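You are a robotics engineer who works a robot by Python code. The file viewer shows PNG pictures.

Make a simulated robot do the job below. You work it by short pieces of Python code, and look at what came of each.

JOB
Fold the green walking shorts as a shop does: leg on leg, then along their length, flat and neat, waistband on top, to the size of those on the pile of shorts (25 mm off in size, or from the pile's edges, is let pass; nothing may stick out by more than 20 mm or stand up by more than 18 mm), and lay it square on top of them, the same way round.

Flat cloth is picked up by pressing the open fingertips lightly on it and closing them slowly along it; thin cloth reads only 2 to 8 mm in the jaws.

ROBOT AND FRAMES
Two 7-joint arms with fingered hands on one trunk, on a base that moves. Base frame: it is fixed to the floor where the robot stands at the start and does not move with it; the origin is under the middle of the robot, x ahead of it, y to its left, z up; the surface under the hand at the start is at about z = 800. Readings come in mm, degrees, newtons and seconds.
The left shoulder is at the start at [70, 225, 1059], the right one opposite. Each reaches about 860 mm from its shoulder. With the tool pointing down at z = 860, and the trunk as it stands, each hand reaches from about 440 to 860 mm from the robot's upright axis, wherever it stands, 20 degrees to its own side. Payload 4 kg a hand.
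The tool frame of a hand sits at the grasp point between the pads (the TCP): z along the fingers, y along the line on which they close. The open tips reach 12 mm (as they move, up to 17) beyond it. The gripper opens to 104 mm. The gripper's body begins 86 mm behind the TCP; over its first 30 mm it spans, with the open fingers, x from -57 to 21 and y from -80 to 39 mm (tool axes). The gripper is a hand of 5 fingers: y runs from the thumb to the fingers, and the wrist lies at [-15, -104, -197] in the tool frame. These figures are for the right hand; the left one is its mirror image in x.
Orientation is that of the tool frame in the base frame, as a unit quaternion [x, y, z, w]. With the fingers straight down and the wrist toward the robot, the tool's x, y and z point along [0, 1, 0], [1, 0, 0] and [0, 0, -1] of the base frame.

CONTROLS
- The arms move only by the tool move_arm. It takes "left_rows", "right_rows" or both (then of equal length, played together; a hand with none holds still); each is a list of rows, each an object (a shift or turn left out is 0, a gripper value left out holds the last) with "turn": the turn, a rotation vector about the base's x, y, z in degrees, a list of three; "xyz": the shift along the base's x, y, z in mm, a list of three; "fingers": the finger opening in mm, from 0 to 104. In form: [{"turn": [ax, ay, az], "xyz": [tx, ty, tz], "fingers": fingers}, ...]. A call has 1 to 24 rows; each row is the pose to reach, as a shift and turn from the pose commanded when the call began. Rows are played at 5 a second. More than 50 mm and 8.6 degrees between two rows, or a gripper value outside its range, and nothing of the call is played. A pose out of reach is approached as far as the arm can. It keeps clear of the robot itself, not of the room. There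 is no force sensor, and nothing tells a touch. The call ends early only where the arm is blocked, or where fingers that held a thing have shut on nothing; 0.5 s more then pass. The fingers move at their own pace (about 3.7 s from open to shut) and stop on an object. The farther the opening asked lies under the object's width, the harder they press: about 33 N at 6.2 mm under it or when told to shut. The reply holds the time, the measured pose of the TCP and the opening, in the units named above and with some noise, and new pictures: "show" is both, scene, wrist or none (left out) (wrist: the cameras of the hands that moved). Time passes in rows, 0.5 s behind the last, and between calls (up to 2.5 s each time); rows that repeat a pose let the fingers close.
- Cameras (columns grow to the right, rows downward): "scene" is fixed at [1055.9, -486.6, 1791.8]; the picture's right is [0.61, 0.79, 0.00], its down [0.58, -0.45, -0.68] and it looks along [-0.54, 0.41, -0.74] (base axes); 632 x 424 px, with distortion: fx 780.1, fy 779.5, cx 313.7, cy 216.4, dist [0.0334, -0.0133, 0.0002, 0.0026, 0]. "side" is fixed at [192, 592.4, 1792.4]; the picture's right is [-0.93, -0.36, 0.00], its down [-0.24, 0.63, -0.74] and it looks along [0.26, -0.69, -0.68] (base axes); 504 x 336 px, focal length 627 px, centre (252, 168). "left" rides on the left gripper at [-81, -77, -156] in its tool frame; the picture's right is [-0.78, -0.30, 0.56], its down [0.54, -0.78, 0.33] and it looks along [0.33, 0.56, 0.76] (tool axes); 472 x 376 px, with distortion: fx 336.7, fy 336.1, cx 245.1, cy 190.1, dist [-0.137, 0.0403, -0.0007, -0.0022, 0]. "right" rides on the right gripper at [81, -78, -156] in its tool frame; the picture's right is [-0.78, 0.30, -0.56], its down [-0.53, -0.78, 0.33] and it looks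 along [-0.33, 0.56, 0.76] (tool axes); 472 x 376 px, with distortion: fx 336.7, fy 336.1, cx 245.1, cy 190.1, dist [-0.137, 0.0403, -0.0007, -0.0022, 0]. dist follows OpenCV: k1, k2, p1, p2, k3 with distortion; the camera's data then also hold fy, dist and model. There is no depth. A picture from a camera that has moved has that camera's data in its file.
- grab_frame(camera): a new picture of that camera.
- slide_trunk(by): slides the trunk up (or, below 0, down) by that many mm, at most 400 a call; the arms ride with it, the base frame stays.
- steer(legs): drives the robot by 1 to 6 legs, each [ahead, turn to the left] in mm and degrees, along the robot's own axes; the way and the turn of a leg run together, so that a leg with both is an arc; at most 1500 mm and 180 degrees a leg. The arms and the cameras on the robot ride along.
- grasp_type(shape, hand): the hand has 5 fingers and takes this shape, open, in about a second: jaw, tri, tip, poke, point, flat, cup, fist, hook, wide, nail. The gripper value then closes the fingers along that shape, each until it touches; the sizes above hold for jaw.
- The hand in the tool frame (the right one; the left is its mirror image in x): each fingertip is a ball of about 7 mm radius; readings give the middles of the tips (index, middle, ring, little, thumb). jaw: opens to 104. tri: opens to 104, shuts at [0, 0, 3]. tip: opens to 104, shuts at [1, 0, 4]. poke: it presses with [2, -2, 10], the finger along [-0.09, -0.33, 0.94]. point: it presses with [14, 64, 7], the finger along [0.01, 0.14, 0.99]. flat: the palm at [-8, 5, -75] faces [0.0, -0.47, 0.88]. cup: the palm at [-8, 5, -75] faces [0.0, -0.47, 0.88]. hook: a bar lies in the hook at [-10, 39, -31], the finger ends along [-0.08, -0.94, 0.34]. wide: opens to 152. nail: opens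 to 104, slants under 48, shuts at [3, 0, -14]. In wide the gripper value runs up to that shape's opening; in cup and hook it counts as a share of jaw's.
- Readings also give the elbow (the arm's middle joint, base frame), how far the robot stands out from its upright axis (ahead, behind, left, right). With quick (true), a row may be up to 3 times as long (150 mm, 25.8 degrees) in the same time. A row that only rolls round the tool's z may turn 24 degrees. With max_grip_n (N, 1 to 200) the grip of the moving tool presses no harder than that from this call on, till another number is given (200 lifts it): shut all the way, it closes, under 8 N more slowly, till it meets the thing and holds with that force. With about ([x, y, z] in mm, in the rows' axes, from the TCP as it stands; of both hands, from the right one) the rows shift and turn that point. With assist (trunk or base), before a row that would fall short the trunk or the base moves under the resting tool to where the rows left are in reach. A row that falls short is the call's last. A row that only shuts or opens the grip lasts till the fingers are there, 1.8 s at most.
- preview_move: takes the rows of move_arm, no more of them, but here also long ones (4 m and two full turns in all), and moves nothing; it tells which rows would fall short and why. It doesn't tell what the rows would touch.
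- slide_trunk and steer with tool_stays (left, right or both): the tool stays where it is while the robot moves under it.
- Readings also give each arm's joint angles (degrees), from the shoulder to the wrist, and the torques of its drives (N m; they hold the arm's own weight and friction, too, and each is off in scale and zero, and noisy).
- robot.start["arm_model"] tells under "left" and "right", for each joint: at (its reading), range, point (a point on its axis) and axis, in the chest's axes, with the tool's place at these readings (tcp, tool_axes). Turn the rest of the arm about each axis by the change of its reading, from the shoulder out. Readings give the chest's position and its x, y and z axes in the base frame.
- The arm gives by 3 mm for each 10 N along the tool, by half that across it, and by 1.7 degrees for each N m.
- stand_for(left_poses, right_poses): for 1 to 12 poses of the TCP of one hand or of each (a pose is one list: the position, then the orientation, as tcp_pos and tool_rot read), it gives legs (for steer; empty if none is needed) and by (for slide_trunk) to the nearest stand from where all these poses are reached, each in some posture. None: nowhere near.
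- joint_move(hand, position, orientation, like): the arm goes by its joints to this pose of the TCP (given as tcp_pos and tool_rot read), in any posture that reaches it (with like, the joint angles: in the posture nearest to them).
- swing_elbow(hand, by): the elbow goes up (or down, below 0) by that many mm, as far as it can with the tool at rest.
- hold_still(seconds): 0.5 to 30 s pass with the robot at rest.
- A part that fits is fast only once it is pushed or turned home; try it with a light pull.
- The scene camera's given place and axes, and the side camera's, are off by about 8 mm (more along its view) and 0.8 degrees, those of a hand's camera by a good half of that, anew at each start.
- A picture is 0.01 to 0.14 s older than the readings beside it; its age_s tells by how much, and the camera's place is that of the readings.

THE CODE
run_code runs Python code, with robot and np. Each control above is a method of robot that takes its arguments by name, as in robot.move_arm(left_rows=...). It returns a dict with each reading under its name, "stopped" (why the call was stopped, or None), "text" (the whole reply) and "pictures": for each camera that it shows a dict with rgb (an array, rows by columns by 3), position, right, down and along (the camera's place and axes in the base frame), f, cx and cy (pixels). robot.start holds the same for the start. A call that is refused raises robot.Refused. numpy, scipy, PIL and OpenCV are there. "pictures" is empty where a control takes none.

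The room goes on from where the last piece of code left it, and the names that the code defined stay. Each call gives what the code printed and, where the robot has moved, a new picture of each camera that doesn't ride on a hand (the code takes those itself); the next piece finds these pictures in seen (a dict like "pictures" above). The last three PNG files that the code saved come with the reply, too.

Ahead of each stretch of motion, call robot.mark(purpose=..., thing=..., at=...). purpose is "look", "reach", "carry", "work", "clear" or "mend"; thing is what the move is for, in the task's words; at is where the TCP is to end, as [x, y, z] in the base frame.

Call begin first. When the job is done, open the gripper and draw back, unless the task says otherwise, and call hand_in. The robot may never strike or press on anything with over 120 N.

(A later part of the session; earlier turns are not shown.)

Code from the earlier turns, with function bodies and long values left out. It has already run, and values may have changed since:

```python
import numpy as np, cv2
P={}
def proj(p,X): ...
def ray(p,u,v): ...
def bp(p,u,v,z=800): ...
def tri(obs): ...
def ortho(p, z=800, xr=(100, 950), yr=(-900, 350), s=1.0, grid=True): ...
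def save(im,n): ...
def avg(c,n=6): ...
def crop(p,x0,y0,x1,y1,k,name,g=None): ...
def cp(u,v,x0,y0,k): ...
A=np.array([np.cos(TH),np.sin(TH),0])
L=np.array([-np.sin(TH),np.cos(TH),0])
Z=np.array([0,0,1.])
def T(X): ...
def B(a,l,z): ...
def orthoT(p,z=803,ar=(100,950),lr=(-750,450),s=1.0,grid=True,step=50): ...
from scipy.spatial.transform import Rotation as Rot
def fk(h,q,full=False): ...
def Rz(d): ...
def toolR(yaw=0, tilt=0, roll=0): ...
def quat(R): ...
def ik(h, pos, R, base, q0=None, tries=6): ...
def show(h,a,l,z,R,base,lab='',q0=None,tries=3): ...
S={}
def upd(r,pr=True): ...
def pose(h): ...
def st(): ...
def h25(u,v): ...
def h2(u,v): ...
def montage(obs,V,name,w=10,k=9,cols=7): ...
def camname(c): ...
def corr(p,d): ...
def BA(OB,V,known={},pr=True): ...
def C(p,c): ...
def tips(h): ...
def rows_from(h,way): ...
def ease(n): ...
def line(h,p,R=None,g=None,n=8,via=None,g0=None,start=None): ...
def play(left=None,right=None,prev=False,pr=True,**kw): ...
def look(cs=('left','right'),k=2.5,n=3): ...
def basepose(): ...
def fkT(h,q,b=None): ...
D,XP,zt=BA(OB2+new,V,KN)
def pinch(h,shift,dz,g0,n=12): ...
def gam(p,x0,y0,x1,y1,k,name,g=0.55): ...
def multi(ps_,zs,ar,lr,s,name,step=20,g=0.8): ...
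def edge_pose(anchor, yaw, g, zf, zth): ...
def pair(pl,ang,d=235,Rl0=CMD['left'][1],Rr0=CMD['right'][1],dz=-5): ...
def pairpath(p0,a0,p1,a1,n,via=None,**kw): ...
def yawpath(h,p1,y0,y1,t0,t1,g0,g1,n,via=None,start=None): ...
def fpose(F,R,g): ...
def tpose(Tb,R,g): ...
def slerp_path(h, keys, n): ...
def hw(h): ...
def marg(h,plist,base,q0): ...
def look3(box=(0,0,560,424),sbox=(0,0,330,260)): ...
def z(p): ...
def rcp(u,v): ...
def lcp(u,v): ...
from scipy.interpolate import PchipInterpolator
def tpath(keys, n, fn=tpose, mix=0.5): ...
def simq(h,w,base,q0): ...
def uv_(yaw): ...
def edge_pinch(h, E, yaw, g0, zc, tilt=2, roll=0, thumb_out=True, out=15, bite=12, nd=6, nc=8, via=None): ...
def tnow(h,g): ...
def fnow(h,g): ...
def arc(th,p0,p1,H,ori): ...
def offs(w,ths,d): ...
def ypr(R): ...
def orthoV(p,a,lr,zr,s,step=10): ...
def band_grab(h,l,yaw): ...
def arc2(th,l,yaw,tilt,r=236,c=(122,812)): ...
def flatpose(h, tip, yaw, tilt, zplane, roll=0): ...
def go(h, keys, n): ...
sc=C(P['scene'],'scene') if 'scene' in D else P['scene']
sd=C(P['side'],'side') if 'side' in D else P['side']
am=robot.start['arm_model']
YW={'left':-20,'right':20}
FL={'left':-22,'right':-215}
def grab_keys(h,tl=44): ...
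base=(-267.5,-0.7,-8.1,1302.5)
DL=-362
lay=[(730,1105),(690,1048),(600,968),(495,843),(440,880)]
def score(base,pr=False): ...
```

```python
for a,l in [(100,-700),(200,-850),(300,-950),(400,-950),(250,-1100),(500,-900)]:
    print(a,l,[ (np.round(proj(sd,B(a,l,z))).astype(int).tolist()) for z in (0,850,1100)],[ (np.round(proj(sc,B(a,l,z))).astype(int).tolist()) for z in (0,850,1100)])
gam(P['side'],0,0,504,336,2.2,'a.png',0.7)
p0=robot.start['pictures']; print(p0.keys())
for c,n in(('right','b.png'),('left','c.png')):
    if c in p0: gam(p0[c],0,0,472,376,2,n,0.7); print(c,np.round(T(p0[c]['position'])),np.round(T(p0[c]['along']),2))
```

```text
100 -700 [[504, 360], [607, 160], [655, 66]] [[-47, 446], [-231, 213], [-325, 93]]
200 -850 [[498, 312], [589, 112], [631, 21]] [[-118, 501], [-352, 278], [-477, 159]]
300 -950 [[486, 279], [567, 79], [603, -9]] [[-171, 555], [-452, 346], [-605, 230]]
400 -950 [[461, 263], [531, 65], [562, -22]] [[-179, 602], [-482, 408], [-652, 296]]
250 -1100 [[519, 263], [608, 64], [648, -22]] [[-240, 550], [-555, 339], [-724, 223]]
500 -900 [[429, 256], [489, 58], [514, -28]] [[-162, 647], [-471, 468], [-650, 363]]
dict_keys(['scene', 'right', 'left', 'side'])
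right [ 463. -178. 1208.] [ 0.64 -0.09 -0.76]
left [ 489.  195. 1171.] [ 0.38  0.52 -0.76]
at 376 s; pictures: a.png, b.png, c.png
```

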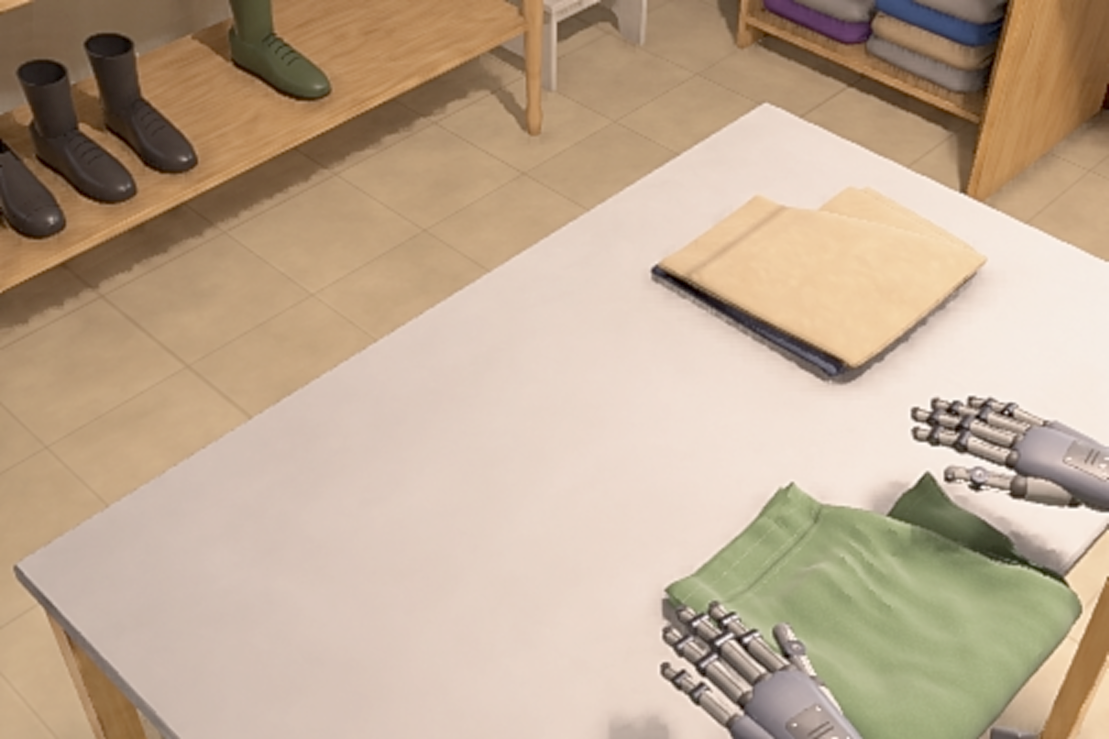

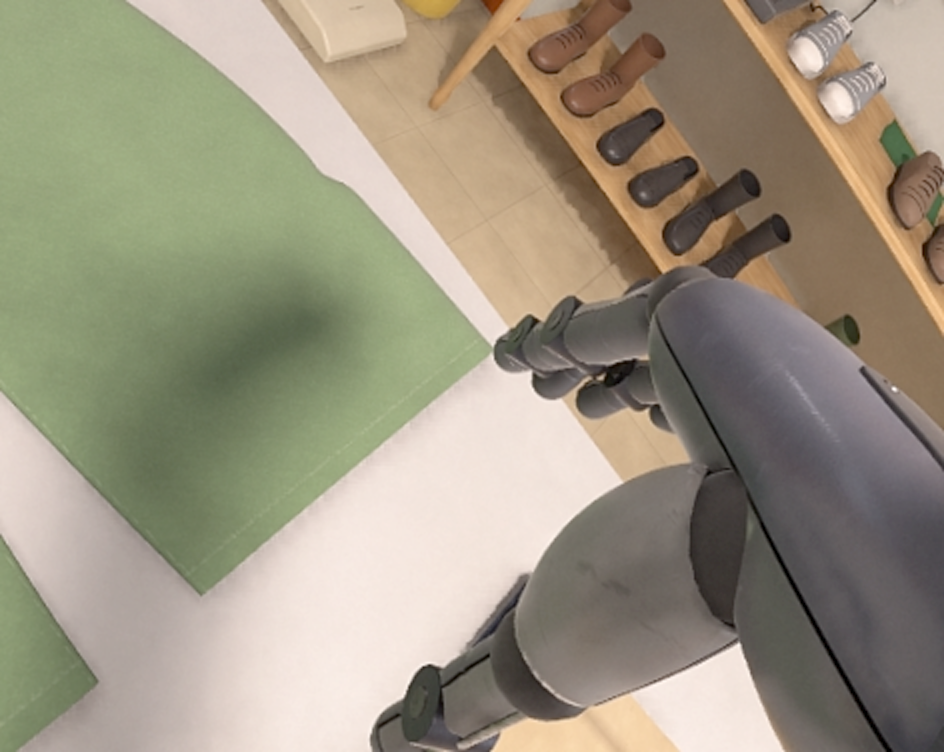

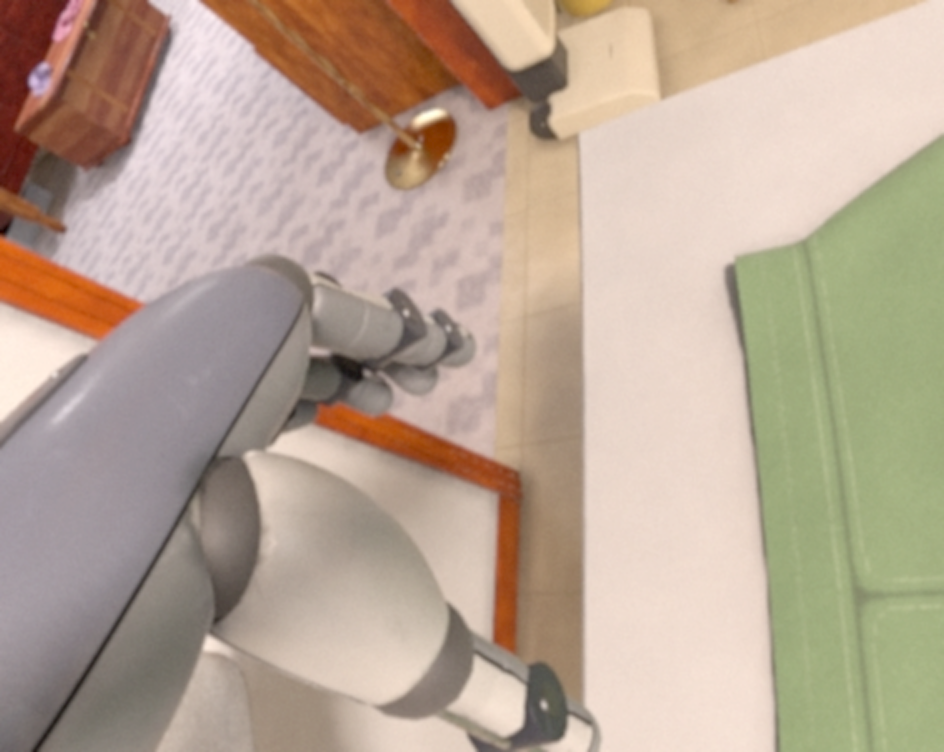

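```python
CMD={h:pose(h) for h in('left','right')}
W={}
for h in('left','right'):
    k=grab_keys(h)[0]; p,R,g=fpose(B(*k[:3]),toolR(*k[3:6]),k[6])
    W[h]=line(h,p,R,None,n=7,via=(CMD[h][0]+p)/2+Z*25)
r=play(W['left'],W['right'],prev=True)
if 'every row' in r['text']:
    robot.mark(purpose='reach',thing='the folded green shorts, at their fold',at=B(170,-218,817).tolist())
    play(W['left'],W['right'],pr=False)
    for h in('left','right'): upd(robot.grasp_type(shape='jaw',hand=h),False)
    st(); look(('left','right','scene'),k=2.2,n=3)
```

```text
every row is in reach
left fingertips at the last pose, as now bent (base frame): [[140.0, -102.0, 951.0], [164.0, -92.0, 952.0], [172.0, -70.0, 950.0], [169.0, -36.0, 948.0], [88.0, -92.0, 945.0]]
right fingertips at the last pose, as now bent (base frame): [[78.0, -249.0, 950.0], [88.0, -273.0, 951.0], [77.0, -294.0, 950.0], [50.0, -315.0, 947.0], [34.0, -218.0, 944.0]]
t 379.9 stopped None chest [-2.672e+02 -1.000e+00  1.303e+03] hd -8.1
  left [113.8  -5.2 873. ] y [ 0.76 -0.28  0.58] z [ 0.55 -0.2  -0.81] gap 95.1 q [-19.  22. -45. 117. -64. -39.  72.] tq [1.71, -0.39, 1.2, 7.15, -0.69, 0.45, 0.02] elb [-238.  337. 1005.]
  right [ 113.4 -231.7  873.5] y [0.76 0.27 0.59] z [ 0.55  0.2  -0.81] gap 99.9 q [-25.  37. -17. 115.  16.  -5.   8.] tq [2.64, 6.33, 2.33, 6.69, -0.01, 1.15, -0.02] elb [-353. -412. 1054.]
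at 386 s; pictures: scene, side, a.png, b.png, c.png
```

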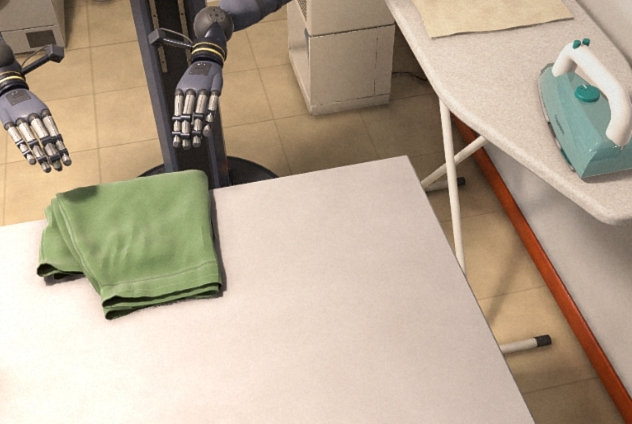

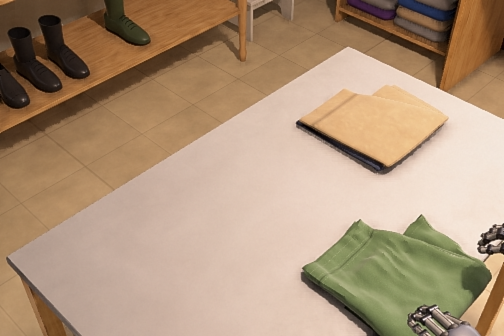

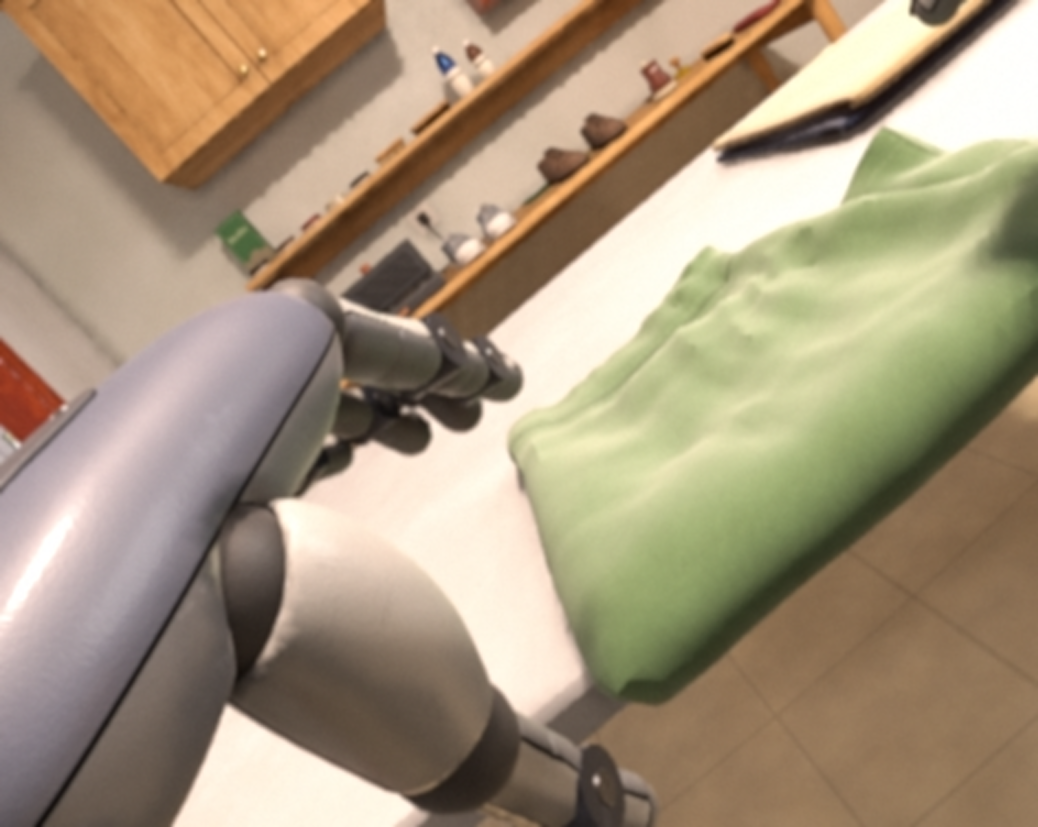

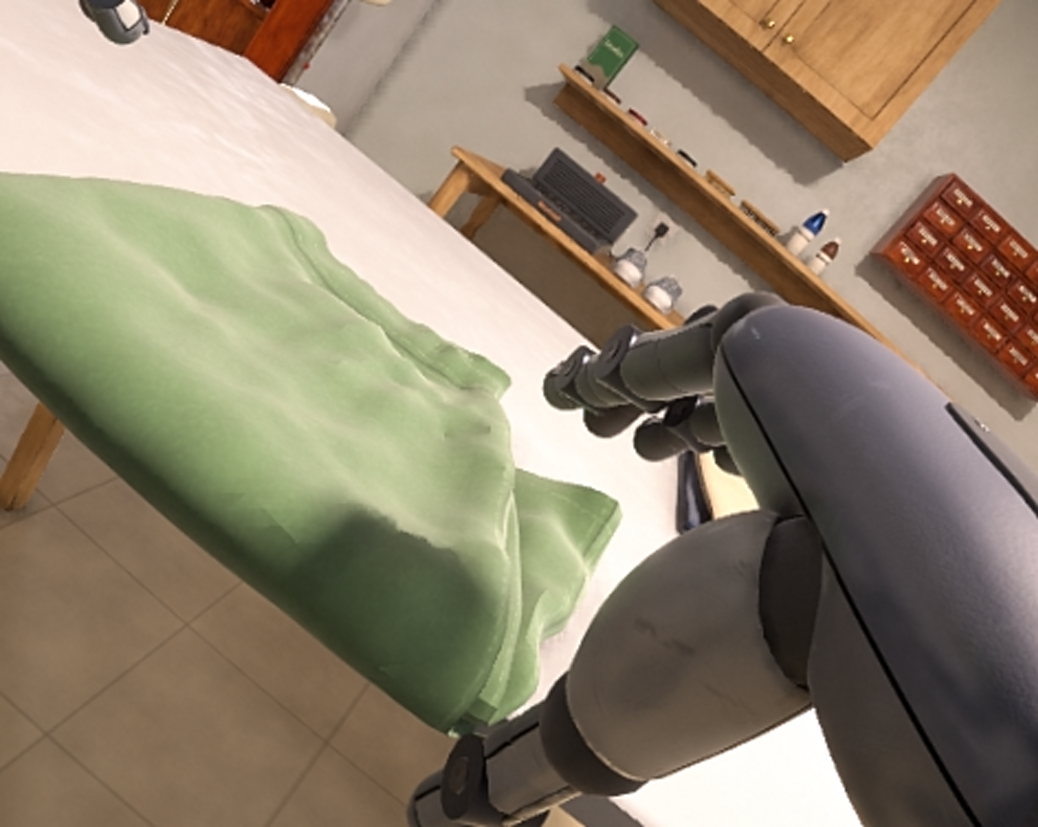

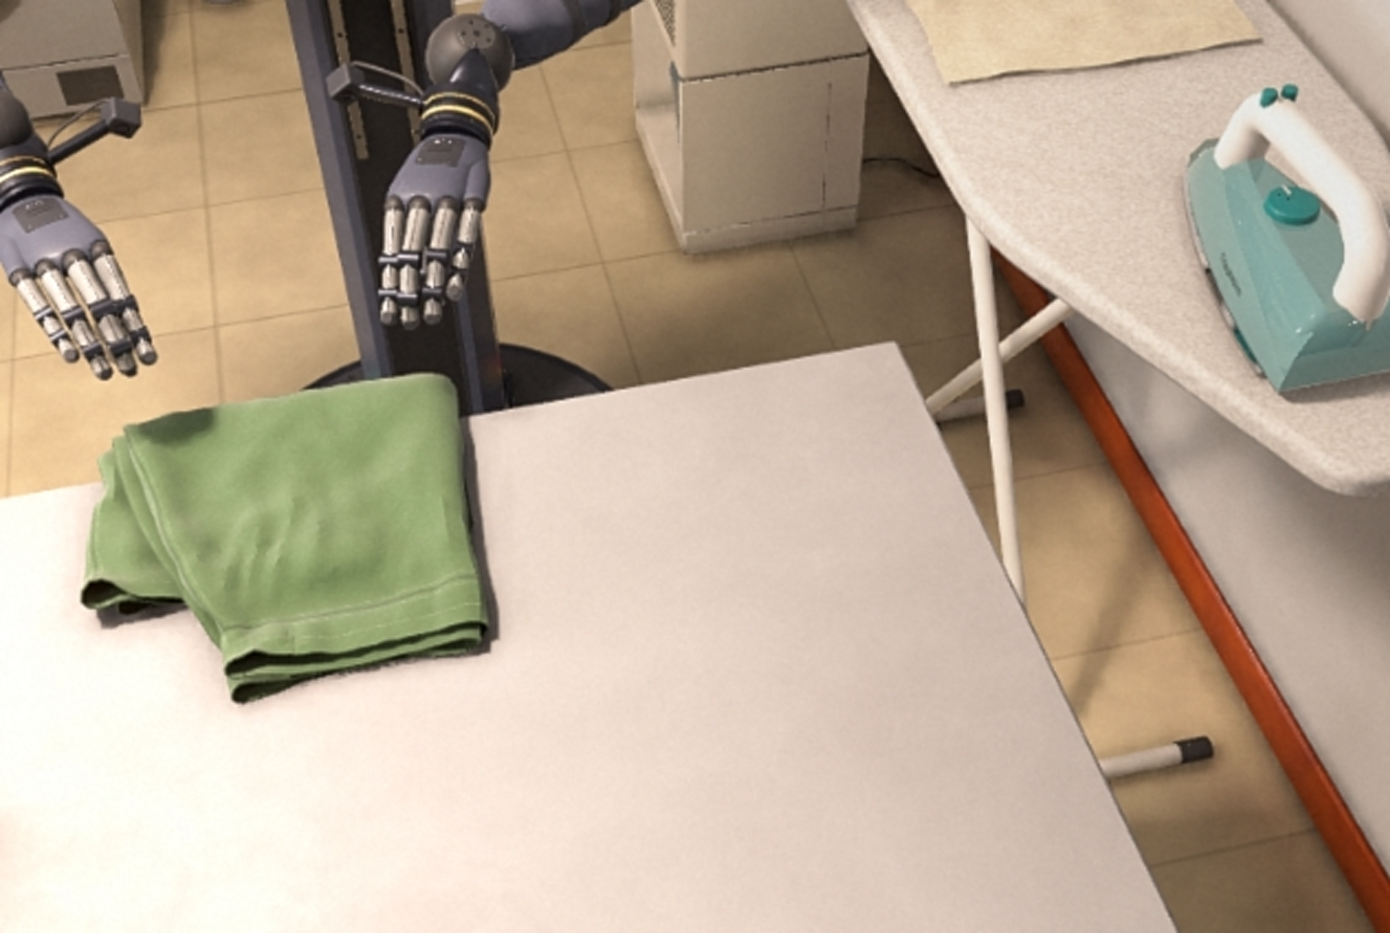

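```python
pl=C(P['left'],'left'); pr_=C(P['right'],'right')
for nm,p,uvs in(('L',pl,[(660,700),(850,548),(1020,395)]),('R',pr_,[(450,730),(240,578),(60,415)])):
    for u,v in uvs:
        print(nm,np.round(T(p['position'])),[np.round(T(bp(p,u/2.2,v/2.2,z))).tolist() for z in (810,795,780)])
def grab_w(h,tl=43):
    l=FL[h]; y=YW[h]
    keys=[(*fnow(h,100),*ypr(CMD[h][1]),100),(162,l,872,y,40,0,100),(175,l,846,y,tl,0,90),(178,l,830,y,tl,0,78),(178,l,816.5,y,tl,0,64)]
    return tpath(keys,10,fn=fpose)
W={h:grab_w(h) for h in('left','right')}
for p,R,g in W['right']: print(np.round(T(p+R@np.array([0,-(g/2+7.5),3.2]))),np.round(T(p+R@np.array([0,(g/2+7),4]))),round(g))
r=play(W['left'],W['right'],prev=True)
```

```text
L [-53. -30. 953.] [[123.0, -2.0, 810.0], [142.0, 1.0, 795.0], [160.0, 4.0, 780.0]]
L [-53. -30. 953.] [[119.0, -73.0, 810.0], [137.0, -77.0, 795.0], [155.0, -81.0, 780.0]]
L [-53. -30. 953.] [[117.0, -141.0, 810.0], [135.0, -152.0, 795.0], [153.0, -164.0, 780.0]]
R [ -57. -207.  957.] [[124.0, -250.0, 810.0], [143.0, -254.0, 795.0], [161.0, -259.0, 780.0]]
R [ -57. -207.  957.] [[117.0, -174.0, 810.0], [134.0, -170.0, 795.0], [152.0, -167.0, 780.0]]
R [ -57. -207.  957.] [[118.0, -101.0, 810.0], [135.0, -90.0, 795.0], [153.0, -79.0, 780.0]]
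[  73. -247.  826.] [ 159. -215.  894.] 100
[  75. -246.  813.] [ 160. -215.  884.] 100
[  79. -245.  800.] [ 162. -215.  873.] 100
[  87. -244.  787.] [ 167. -215.  861.] 98
[ 100. -242.  778.] [ 174. -215.  850.] 92
[ 107. -240.  772.] [ 177. -215.  840.] 86
[ 113. -239.  768.] [ 178. -215.  832.] 80
[ 117. -237.  766.] [ 178. -215.  825.] 74
[ 120. -236.  764.] [ 178. -215.  820.] 69
[ 124. -235.  764.] [ 178. -215.  817.] 64
every row is in reach
left fingertips at the last pose, as now bent (base frame): [[161.0, -104.0, 831.0], [174.0, -93.0, 831.0], [183.0, -79.0, 834.0], [183.0, -57.0, 844.0], [101.0, -40.0, 752.0]]
right fingertips at the last pose, as now bent (base frame): [[94.0, -262.0, 830.0], [95.0, -278.0, 830.0], [93.0, -296.0, 833.0], [76.0, -310.0, 845.0], [8.0, -263.0, 751.0]]
at 389 s; pictures: scene, side
```

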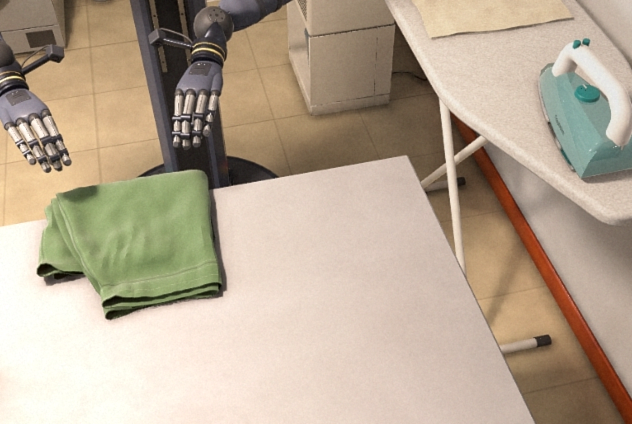

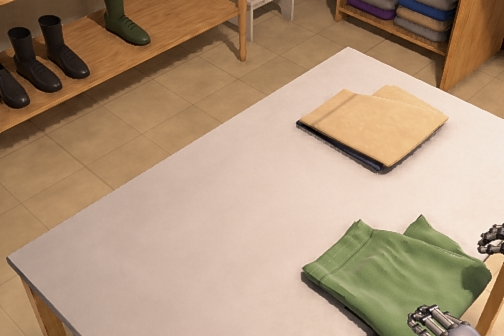

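```python
TL=58
def grab_w(h,tl=TL,y=None):
    l=FL[h]; y=YW[h]
    keys=[(*fnow(h,100),*ypr(CMD[h][1]),100),(160,l,874,y,43,0,100),(171,l,853,y,53,0,94),(176,l,834,y,tl,0,78),(177,l,816.5,y,tl,0,58)]
    return tpath(keys,11,fn=fpose)
def close_w(h,tl=TL):
    l=FL[h]; y=YW[h]; R=toolR(y,tl,0); w=[]
    for g in np.linspace(58,0,11)[1:]:
        s=np.clip((24-g)/24,0,1); w.append(fpose(B(177-3*s,l,816.5+2.5*s),R,g))
    return w+[w[-1]]*2
W={h:grab_w(h)+close_w(h) for h in('left','right')}
for p,R,g in W['right']: print(np.round(T(p+R@np.array([0,-(g/2+7.5),3.2]))),np.round(T(p+R@np.array([0,(g/2+7),4]))),round(g))
r=play(W['left'],W['right'],prev=True)
print(r.keys())
for h in('left','right'): simq(h,W[h],base,S[h+'_joint angles'])
```

```text
[  73. -247.  825.] [ 159. -215.  894.] 100
[  76. -245.  811.] [ 159. -215.  884.] 100
[  82. -244.  795.] [ 160. -215.  873.] 100
[  97. -240.  777.] [ 166. -215.  861.] 97
[ 111. -237.  765.] [ 172. -215.  851.] 93
[ 121. -234.  759.] [ 174. -215.  843.] 87
[ 128. -232.  756.] [ 176. -215.  836.] 80
[ 132. -231.  755.] [ 176. -215.  830.] 74
[ 135. -230.  755.] [ 177. -215.  824.] 68
[ 138. -229.  755.] [ 177. -215.  820.] 63
[ 140. -228.  755.] [ 177. -215.  816.] 58
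[ 143. -227.  760.] [ 177. -215.  816.] 52
[ 146. -226.  765.] [ 177. -215.  816.] 46
[ 149. -225.  770.] [ 177. -215.  816.] 41
[ 152. -224.  775.] [ 177. -215.  816.] 35
[ 155. -223.  780.] [ 177. -215.  816.] 29
[ 157. -222.  785.] [ 177. -215.  817.] 23
[ 160. -221.  791.] [ 176. -215.  817.] 17
[ 162. -220.  796.] [ 175. -215.  818.] 12
[ 164. -219.  802.] [ 175. -215.  818.] 6
[ 166. -218.  807.] [ 174. -215.  819.] 0
[ 166. -218.  807.] [ 174. -215.  819.] 0
[ 166. -218.  807.] [ 174. -215.  819.] 0
every row is in reach
left fingertips at the last pose, as now bent (base frame): [[167.0, -111.0, 863.0], [180.0, -100.0, 864.0], [188.0, -86.0, 866.0], [186.0, -62.0, 872.0], [124.0, -63.0, 765.0]]
right fingertips at the last pose, as now bent (base frame): [[103.0, -261.0, 862.0], [104.0, -277.0, 863.0], [101.0, -295.0, 865.0], [82.0, -309.0, 873.0], [41.0, -264.0, 764.0]]
dict_keys(['stopped', 'text', 'every row is in reach', 'left fingertips at the last pose, as now bent (base frame)', 'right fingertips at the last pose, as now bent (base frame)', 'pictures'])
left 2 [ -5.  29. -64. 104. -81. -52. 101.] 0.0
left 5 [  5.  25. -75.  83. -98. -64. 126.] 0.0
left 8 [  7.  23. -77.  77. -99. -67. 130.] 0.0
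left 11 [  7.  23. -77.  76. -99. -66. 130.] 0.0
left 14 [  8.  23. -76.  78. -98. -65. 129.] 0.0
left 17 [  8.  24. -75.  80. -98. -64. 127.] 0.0
left 20 [  7.  24. -75.  82. -97. -64. 126.] 0.0
right 2 [-21.  38. -26. 103.  34.  14. -10.] 0.0
right 5 [ -5.  38. -47.  81.  40.  43. -10.] 0.0
right 8 [ -1.  36. -52.  75.  42.  48. -10.] 0.0
right 11 [ -0.  36. -52.  74.  42.  47. -10.] 0.0
right 14 [  0.  36. -52.  76.  43.  46. -11.] 0.0
right 17 [  0.  37. -52.  78.  44.  45. -12.] 0.0
right 20 [  1.  38. -52.  80.  46.  44. -14.] 0.0
at 391 s; pictures: scene, side
```

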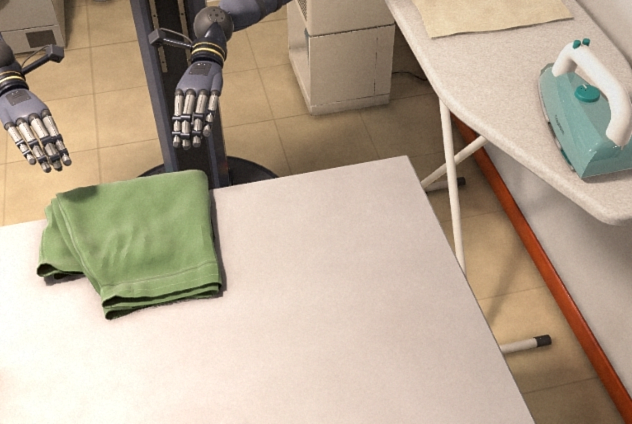

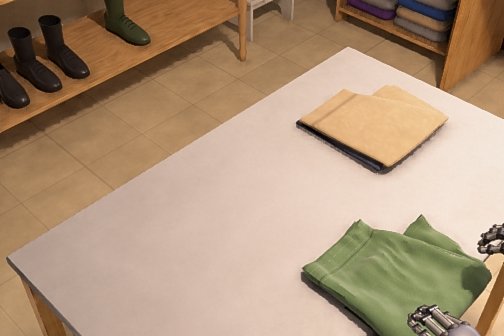

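```python
W={h:grab_w(h) for h in('left','right')}
play(W['left'],W['right'])
for h in('left','right'): print(h,np.round(T(tips(h)),1).tolist())
look(('left','right','scene'),k=2.2,n=2)
```

```text
t 395.5 stopped None chest [-2.674e+02 -9.000e-01  1.303e+03] hd -8.1
  left [156.7 -15.1 788.7] y [ 0.5  -0.18  0.85] z [ 0.8  -0.29 -0.53] gap 52.2 q [  -5.   18.  -56.   76. -118.  -54.  135.] tq [3.28, -0.19, 1.34, 4.83, -0.49, -0.48, 0.04] elb [-168.  298.  984.]
  right [ 156.7 -222.   788.1] y [0.49 0.18 0.85] z [ 0.8   0.29 -0.53] gap 57.0 q [-10.  25. -29.  73.  10.  42.   8.] tq [3.88, 4.92, 1.32, 4.68, 0.03, 0.71, -0.04] elb [-281. -359. 1002.]
Traceback (most recent call last):
  File "code149", line 3, in <module>
    for h in('left','right'): print(h,np.round(T(tips(h)),1).tolist())
                                               ~^^^^^^^^^
  File "code4", line 8, in T
    def T(X): X=np.asarray(X,float); return np.array([X@A,X@L,X[2]])
                                            ~~~~~~~~^^^^^^^^^^^^^^^^
ValueError: setting an array element with a sequence. The requested array has an inhomogeneous shape after 1 dimensions. The detected shape was (3,) + inhomogeneous part.
at 396 s; pictures: scene, side
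```

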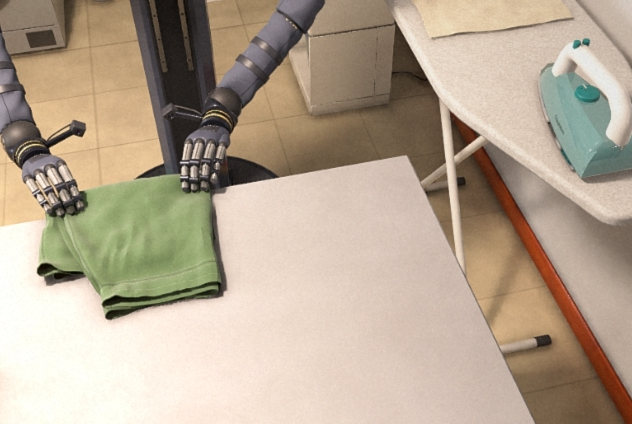

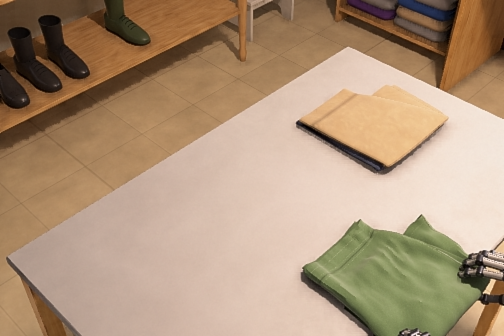

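```python
for h in('left','right'): print(h,[np.round(T(t),1).tolist() for t in tips(h)])
look(('left','right','scene'),k=2.2,n=2)
```

```text
left [[175.6, -27.8, 816.5], [181.0, -12.6, 816.4], [183.6, 3.9, 818.3], [179.7, 20.4, 826.4], [144.5, -11.8, 762.3]]
right [[175.4, -208.9, 815.4], [180.7, -224.8, 816.3], [183.9, -242.5, 818.6], [179.4, -258.6, 825.6], [142.1, -228.0, 756.6]]
at 396 s; pictures: a.png, b.png, c.png
```

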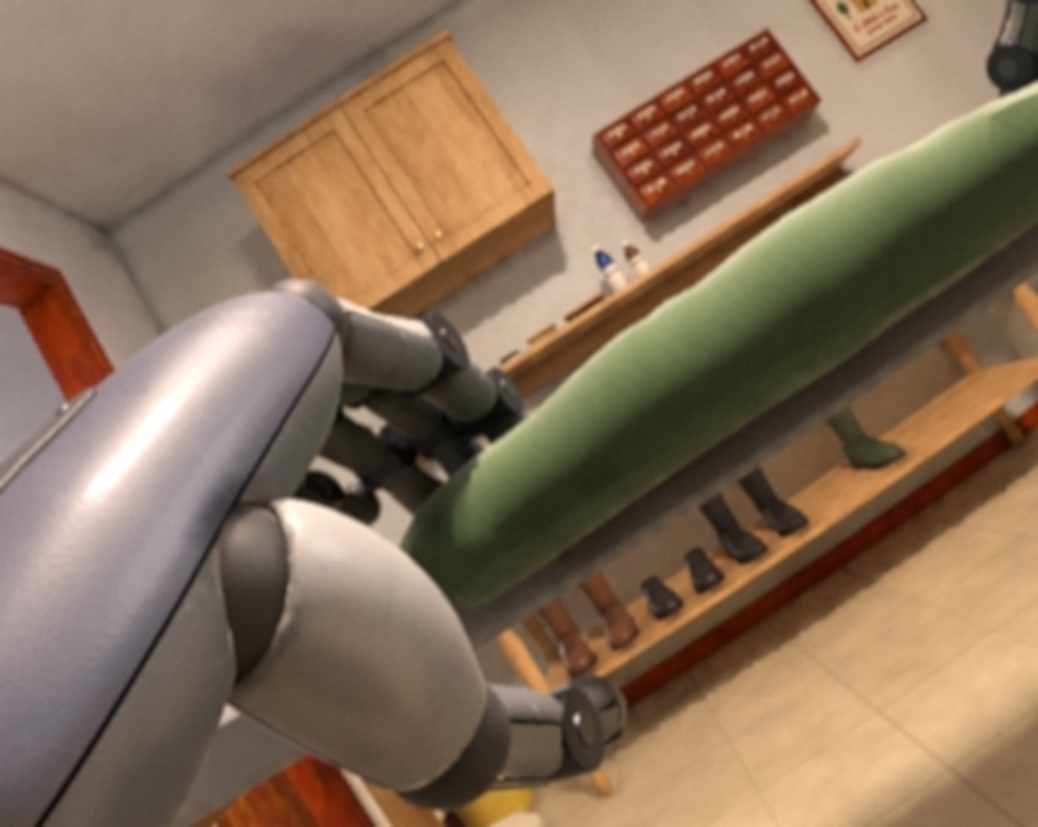

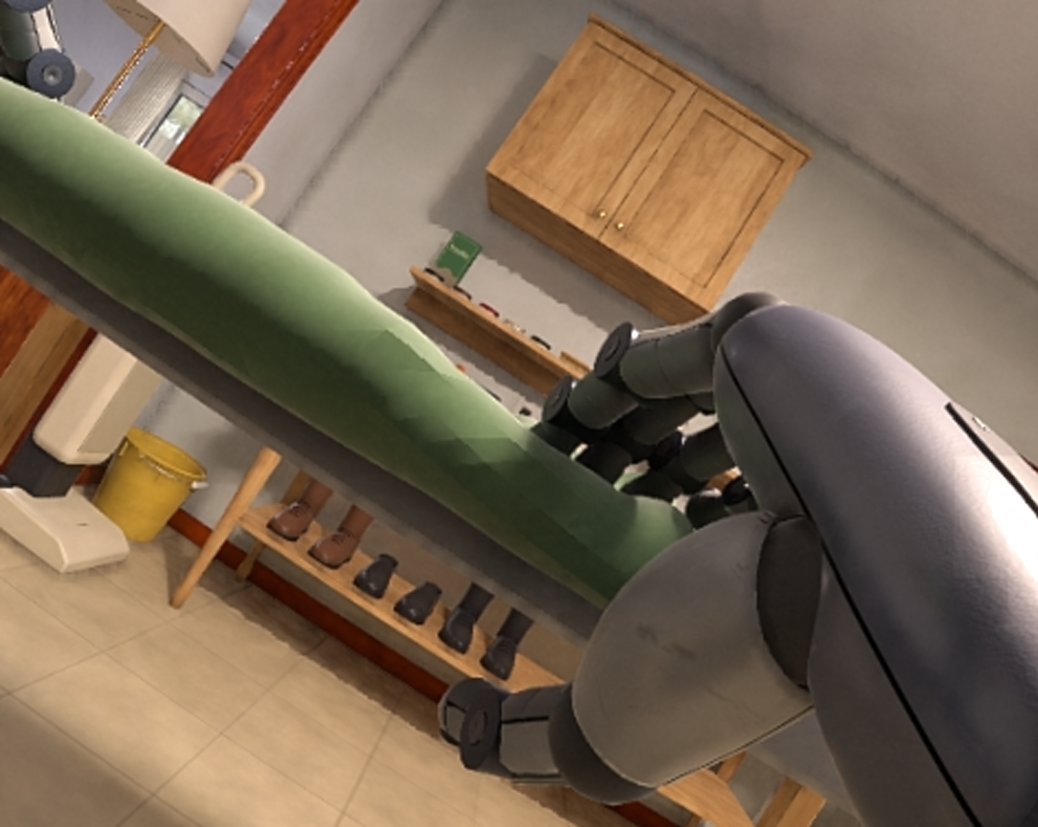

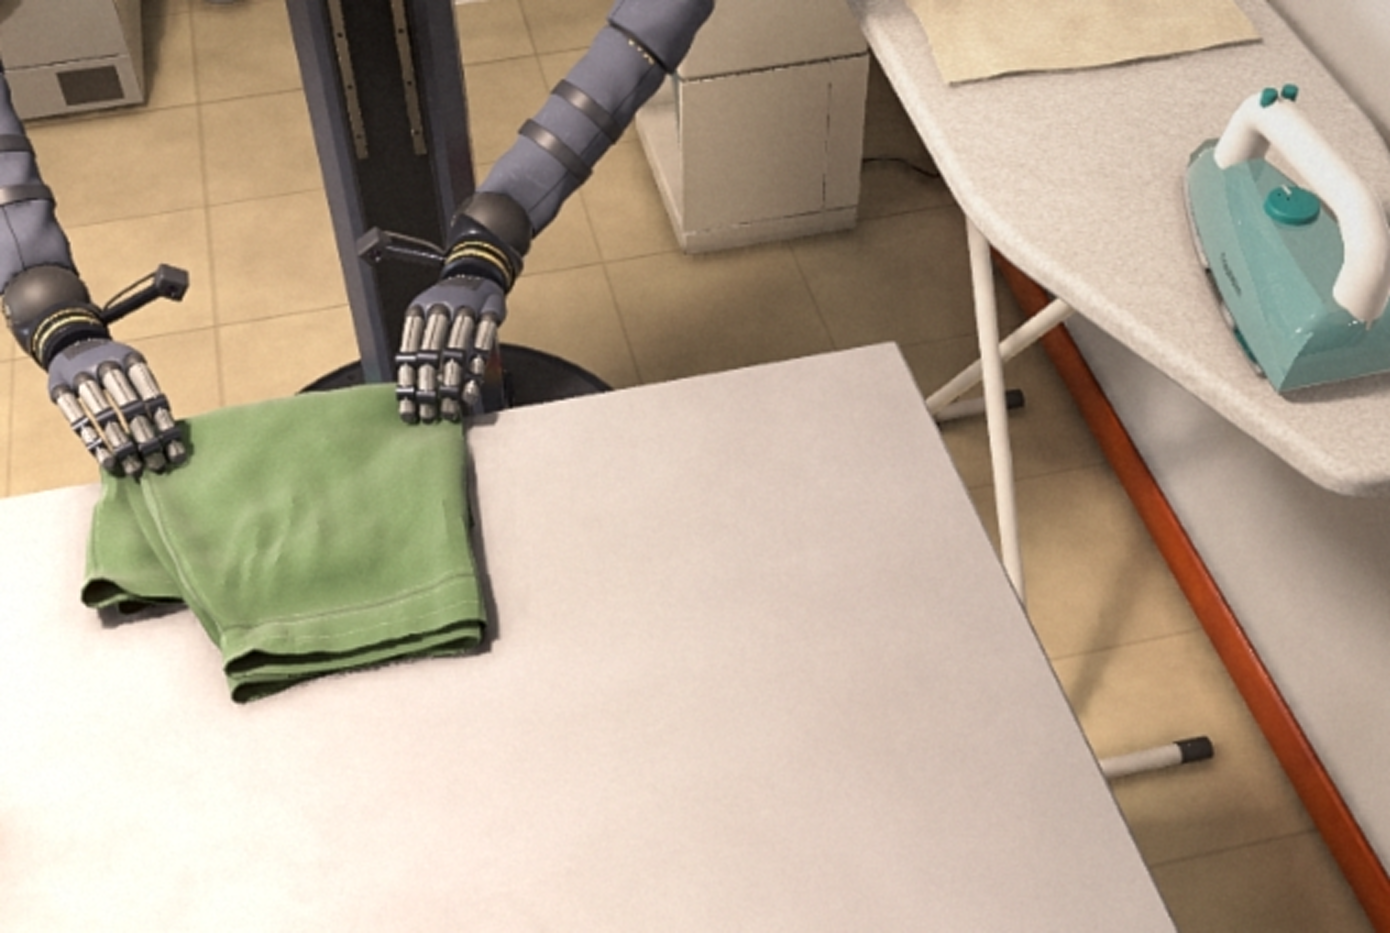

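```python
def close_w(h,tl=TL):
    l=FL[h]; y=YW[h]; R=toolR(y,tl,0); w=[]
    for g in np.linspace(58,0,11)[1:]:
        s=np.clip((32-g)/26,0,1); w.append(fpose(B(177-3*s,l,816.5+2.5*s),R,g))
    return w+[w[-1]]*3
W={h:close_w(h) for h in('left','right')}
play(W['left'],W['right'])
for h in('left','right'): print(h,[np.round(T(t),1).tolist() for t in tips(h)])
look(('left','right','scene'),k=2.2,n=2)
```

```text
t 399.1 stopped None chest [-2.685e+02 -1.000e+00  1.303e+03] hd -8.1
  left [167.1 -20.2 816.6] y [ 0.5  -0.18  0.85] z [ 0.8  -0.29 -0.53] gap 0.0 q [  -5.   19.  -54.   82. -115.  -50.  130.] tq [2.97, 0.05, 1.7, 5.19, -0.41, -0.37, -0.06] elb [-170.  305.  986.]
  right [ 165.3 -217.4  815. ] y [0.5  0.18 0.85] z [ 0.8   0.29 -0.53] gap 0.0 q [-11.  26. -27.  80.  11.  36.   8.] tq [6.82, 4.62, 2.21, 6.46, 0.2, 1.08, -0.09] elb [-288. -365. 1006.]
left [[171.9, -30.5, 818.2], [176.1, -11.5, 818.1], [177.9, 4.3, 816.3], [173.3, 22.2, 824.0], [161.7, -20.3, 803.5]]
right [[168.6, -209.3, 815.9], [176.4, -225.8, 816.1], [174.3, -242.6, 814.9], [170.7, -260.5, 821.6], [161.0, -219.6, 798.4]]
at 399 s; pictures: scene, side, a.png, b.png, c.png
```

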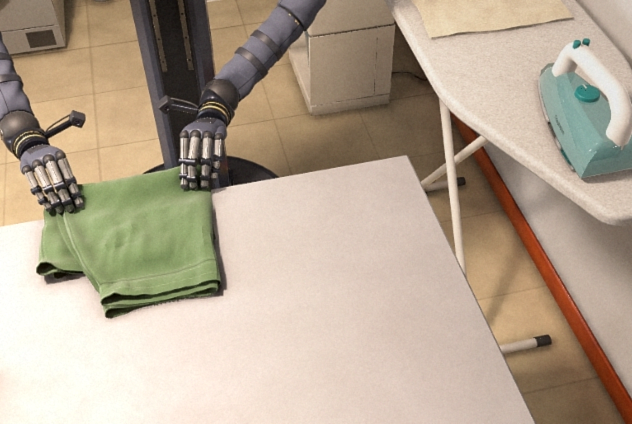

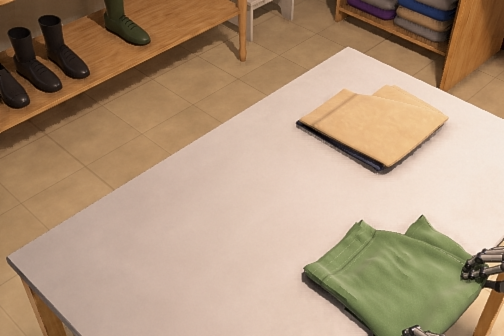

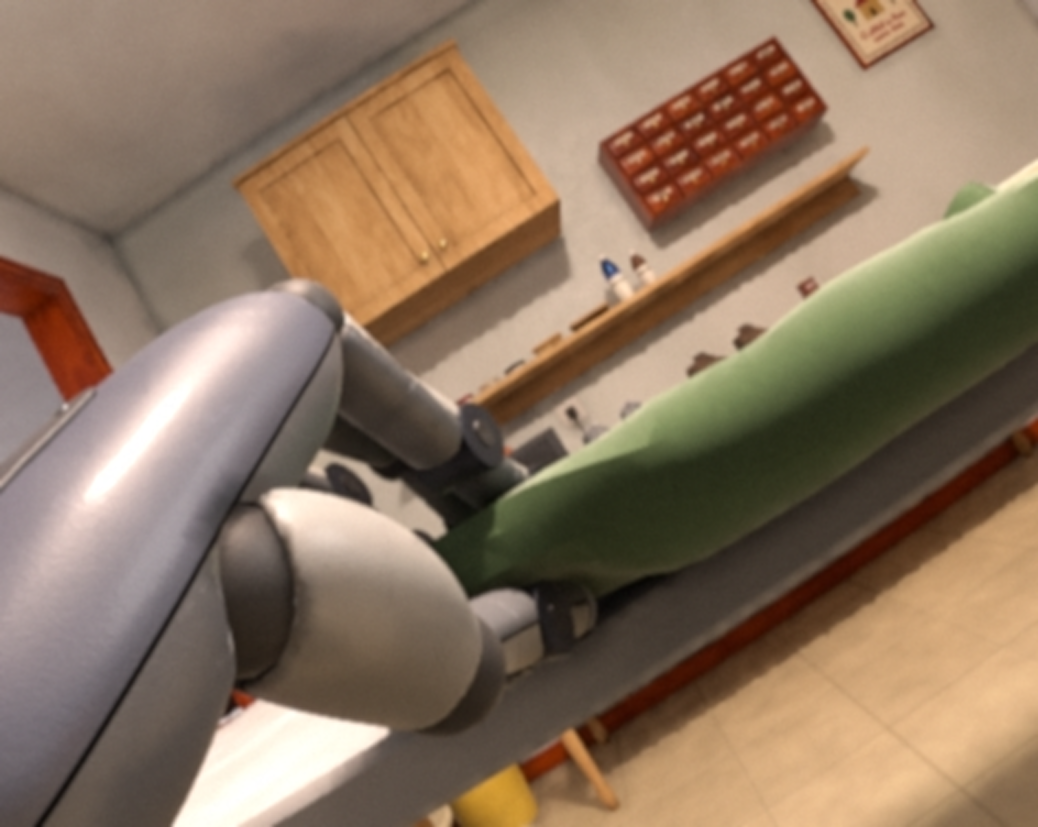

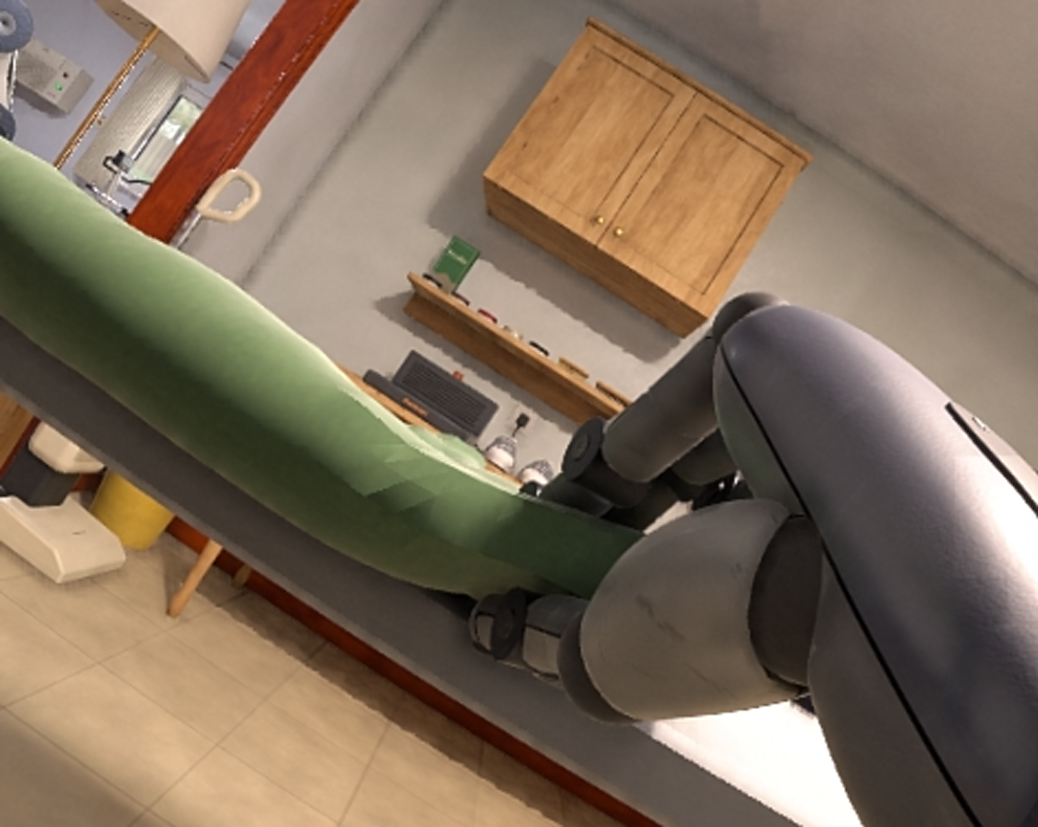

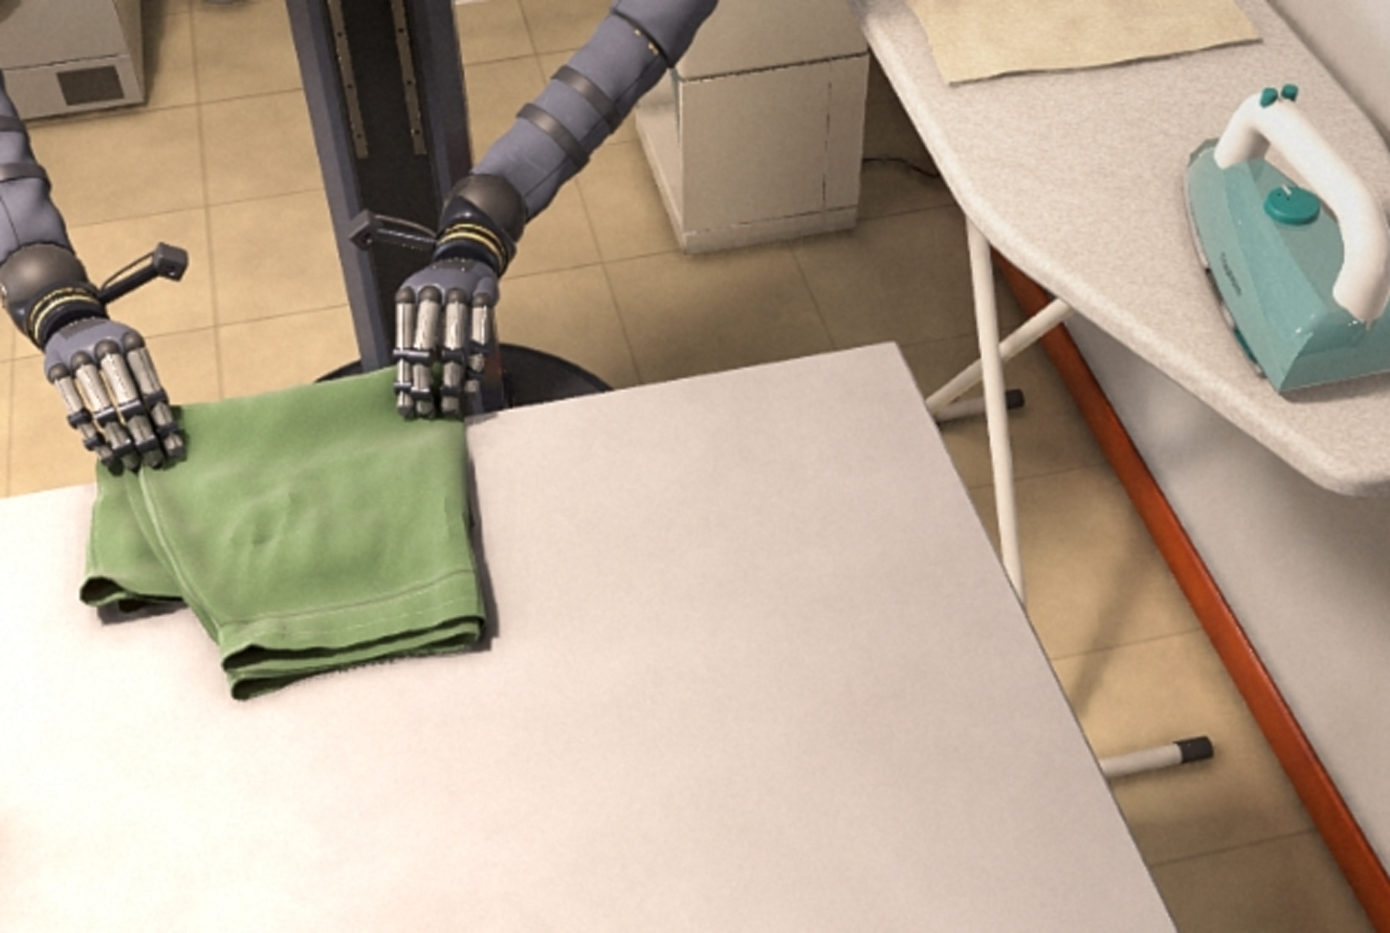

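```python
G0={h:(CMD[h][0].copy(),CMD[h][1].copy()) for h in('left','right')}
print({h:np.round(T(G0[h][0]),1) for h in G0})
def RL(th): return Rot.from_rotvec(np.radians(th)*L).as_matrix()
def carry_w(keys,n,ref,mix=0.5):
    # keys: (da,dl,dz,pitch) relative to the reference poses
    K=np.array(keys,float); d=np.r_[0,np.cumsum(np.linalg.norm(np.diff(K[:,:3],axis=0),axis=1))]
    f=PchipInterpolator(d/d[-1],K,axis=0); out={'left':[],'right':[]}
    for s in mix*np.arange(1,n+1)/n+(1-mix)*ease(n):
        k=f(s)
        for h in out: out[h].append((ref[h][0]+k[0]*A+k[1]*L+k[2]*Z,RL(k[3])@ref[h][1],0))
    return out
W=carry_w([(0,0,0,0),(0,0,22,2),(48,0,88,10),(120,0,168,17),(178,0,245,20),(192,0,300,20)],20,G0)
r=play(W['left'],W['right'],prev=True)
for h in('left','right'): simq(h,W[h],base,S[h+'_joint angles'])
```

```text
{'left': array([167.3, -19.6, 815.2]), 'right': array([ 167.3, -217.4,  815.2])}
every row is in reach
left fingertips at the last pose, as now bent (base frame): [[324.0, -169.0, 1116.0], [335.0, -156.0, 1113.0], [342.0, -140.0, 1112.0], [347.0, -123.0, 1121.0], [316.0, -155.0, 1105.0]]
right fingertips at the last pose, as now bent (base frame): [[254.0, -335.0, 1115.0], [253.0, -354.0, 1112.0], [245.0, -368.0, 1111.0], [237.0, -384.0, 1120.0], [239.0, -338.0, 1102.0]]
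left 2 [  4.  28. -67.  96. -90. -55. 114.] 0.0
left 5 [  1.  26. -53. 105. -74. -42.  97.] 0.0
left 8 [  6.  26. -48. 111. -49. -41.  77.] 0.0
left 11 [ 15.  26. -46. 113. -30. -47.  65.] 0.0
left 14 [ 26.  27. -45. 113. -15. -52.  59.] 0.0
left 17 [ 34.  28. -46. 113.  -7. -57.  57.] 0.0
right 2 [ -6.  39. -39.  94.  45.  28. -15.] 0.0
right 5 [ -3.  40. -35. 102.  68.  12. -33.] 0.0
right 8 [  0.  32. -23. 106.  32. -10.   2.] 0.0
right 11 [ 17.  41. -36. 106.  12. -18.  37.] 0.0
right 14 [ 28.  40. -39. 104.  24. -26.  32.] 0.0
right 17 [ 36.  41. -40. 104.  30. -31.  31.] 0.0
at 399 s; pictures: scene, side
```

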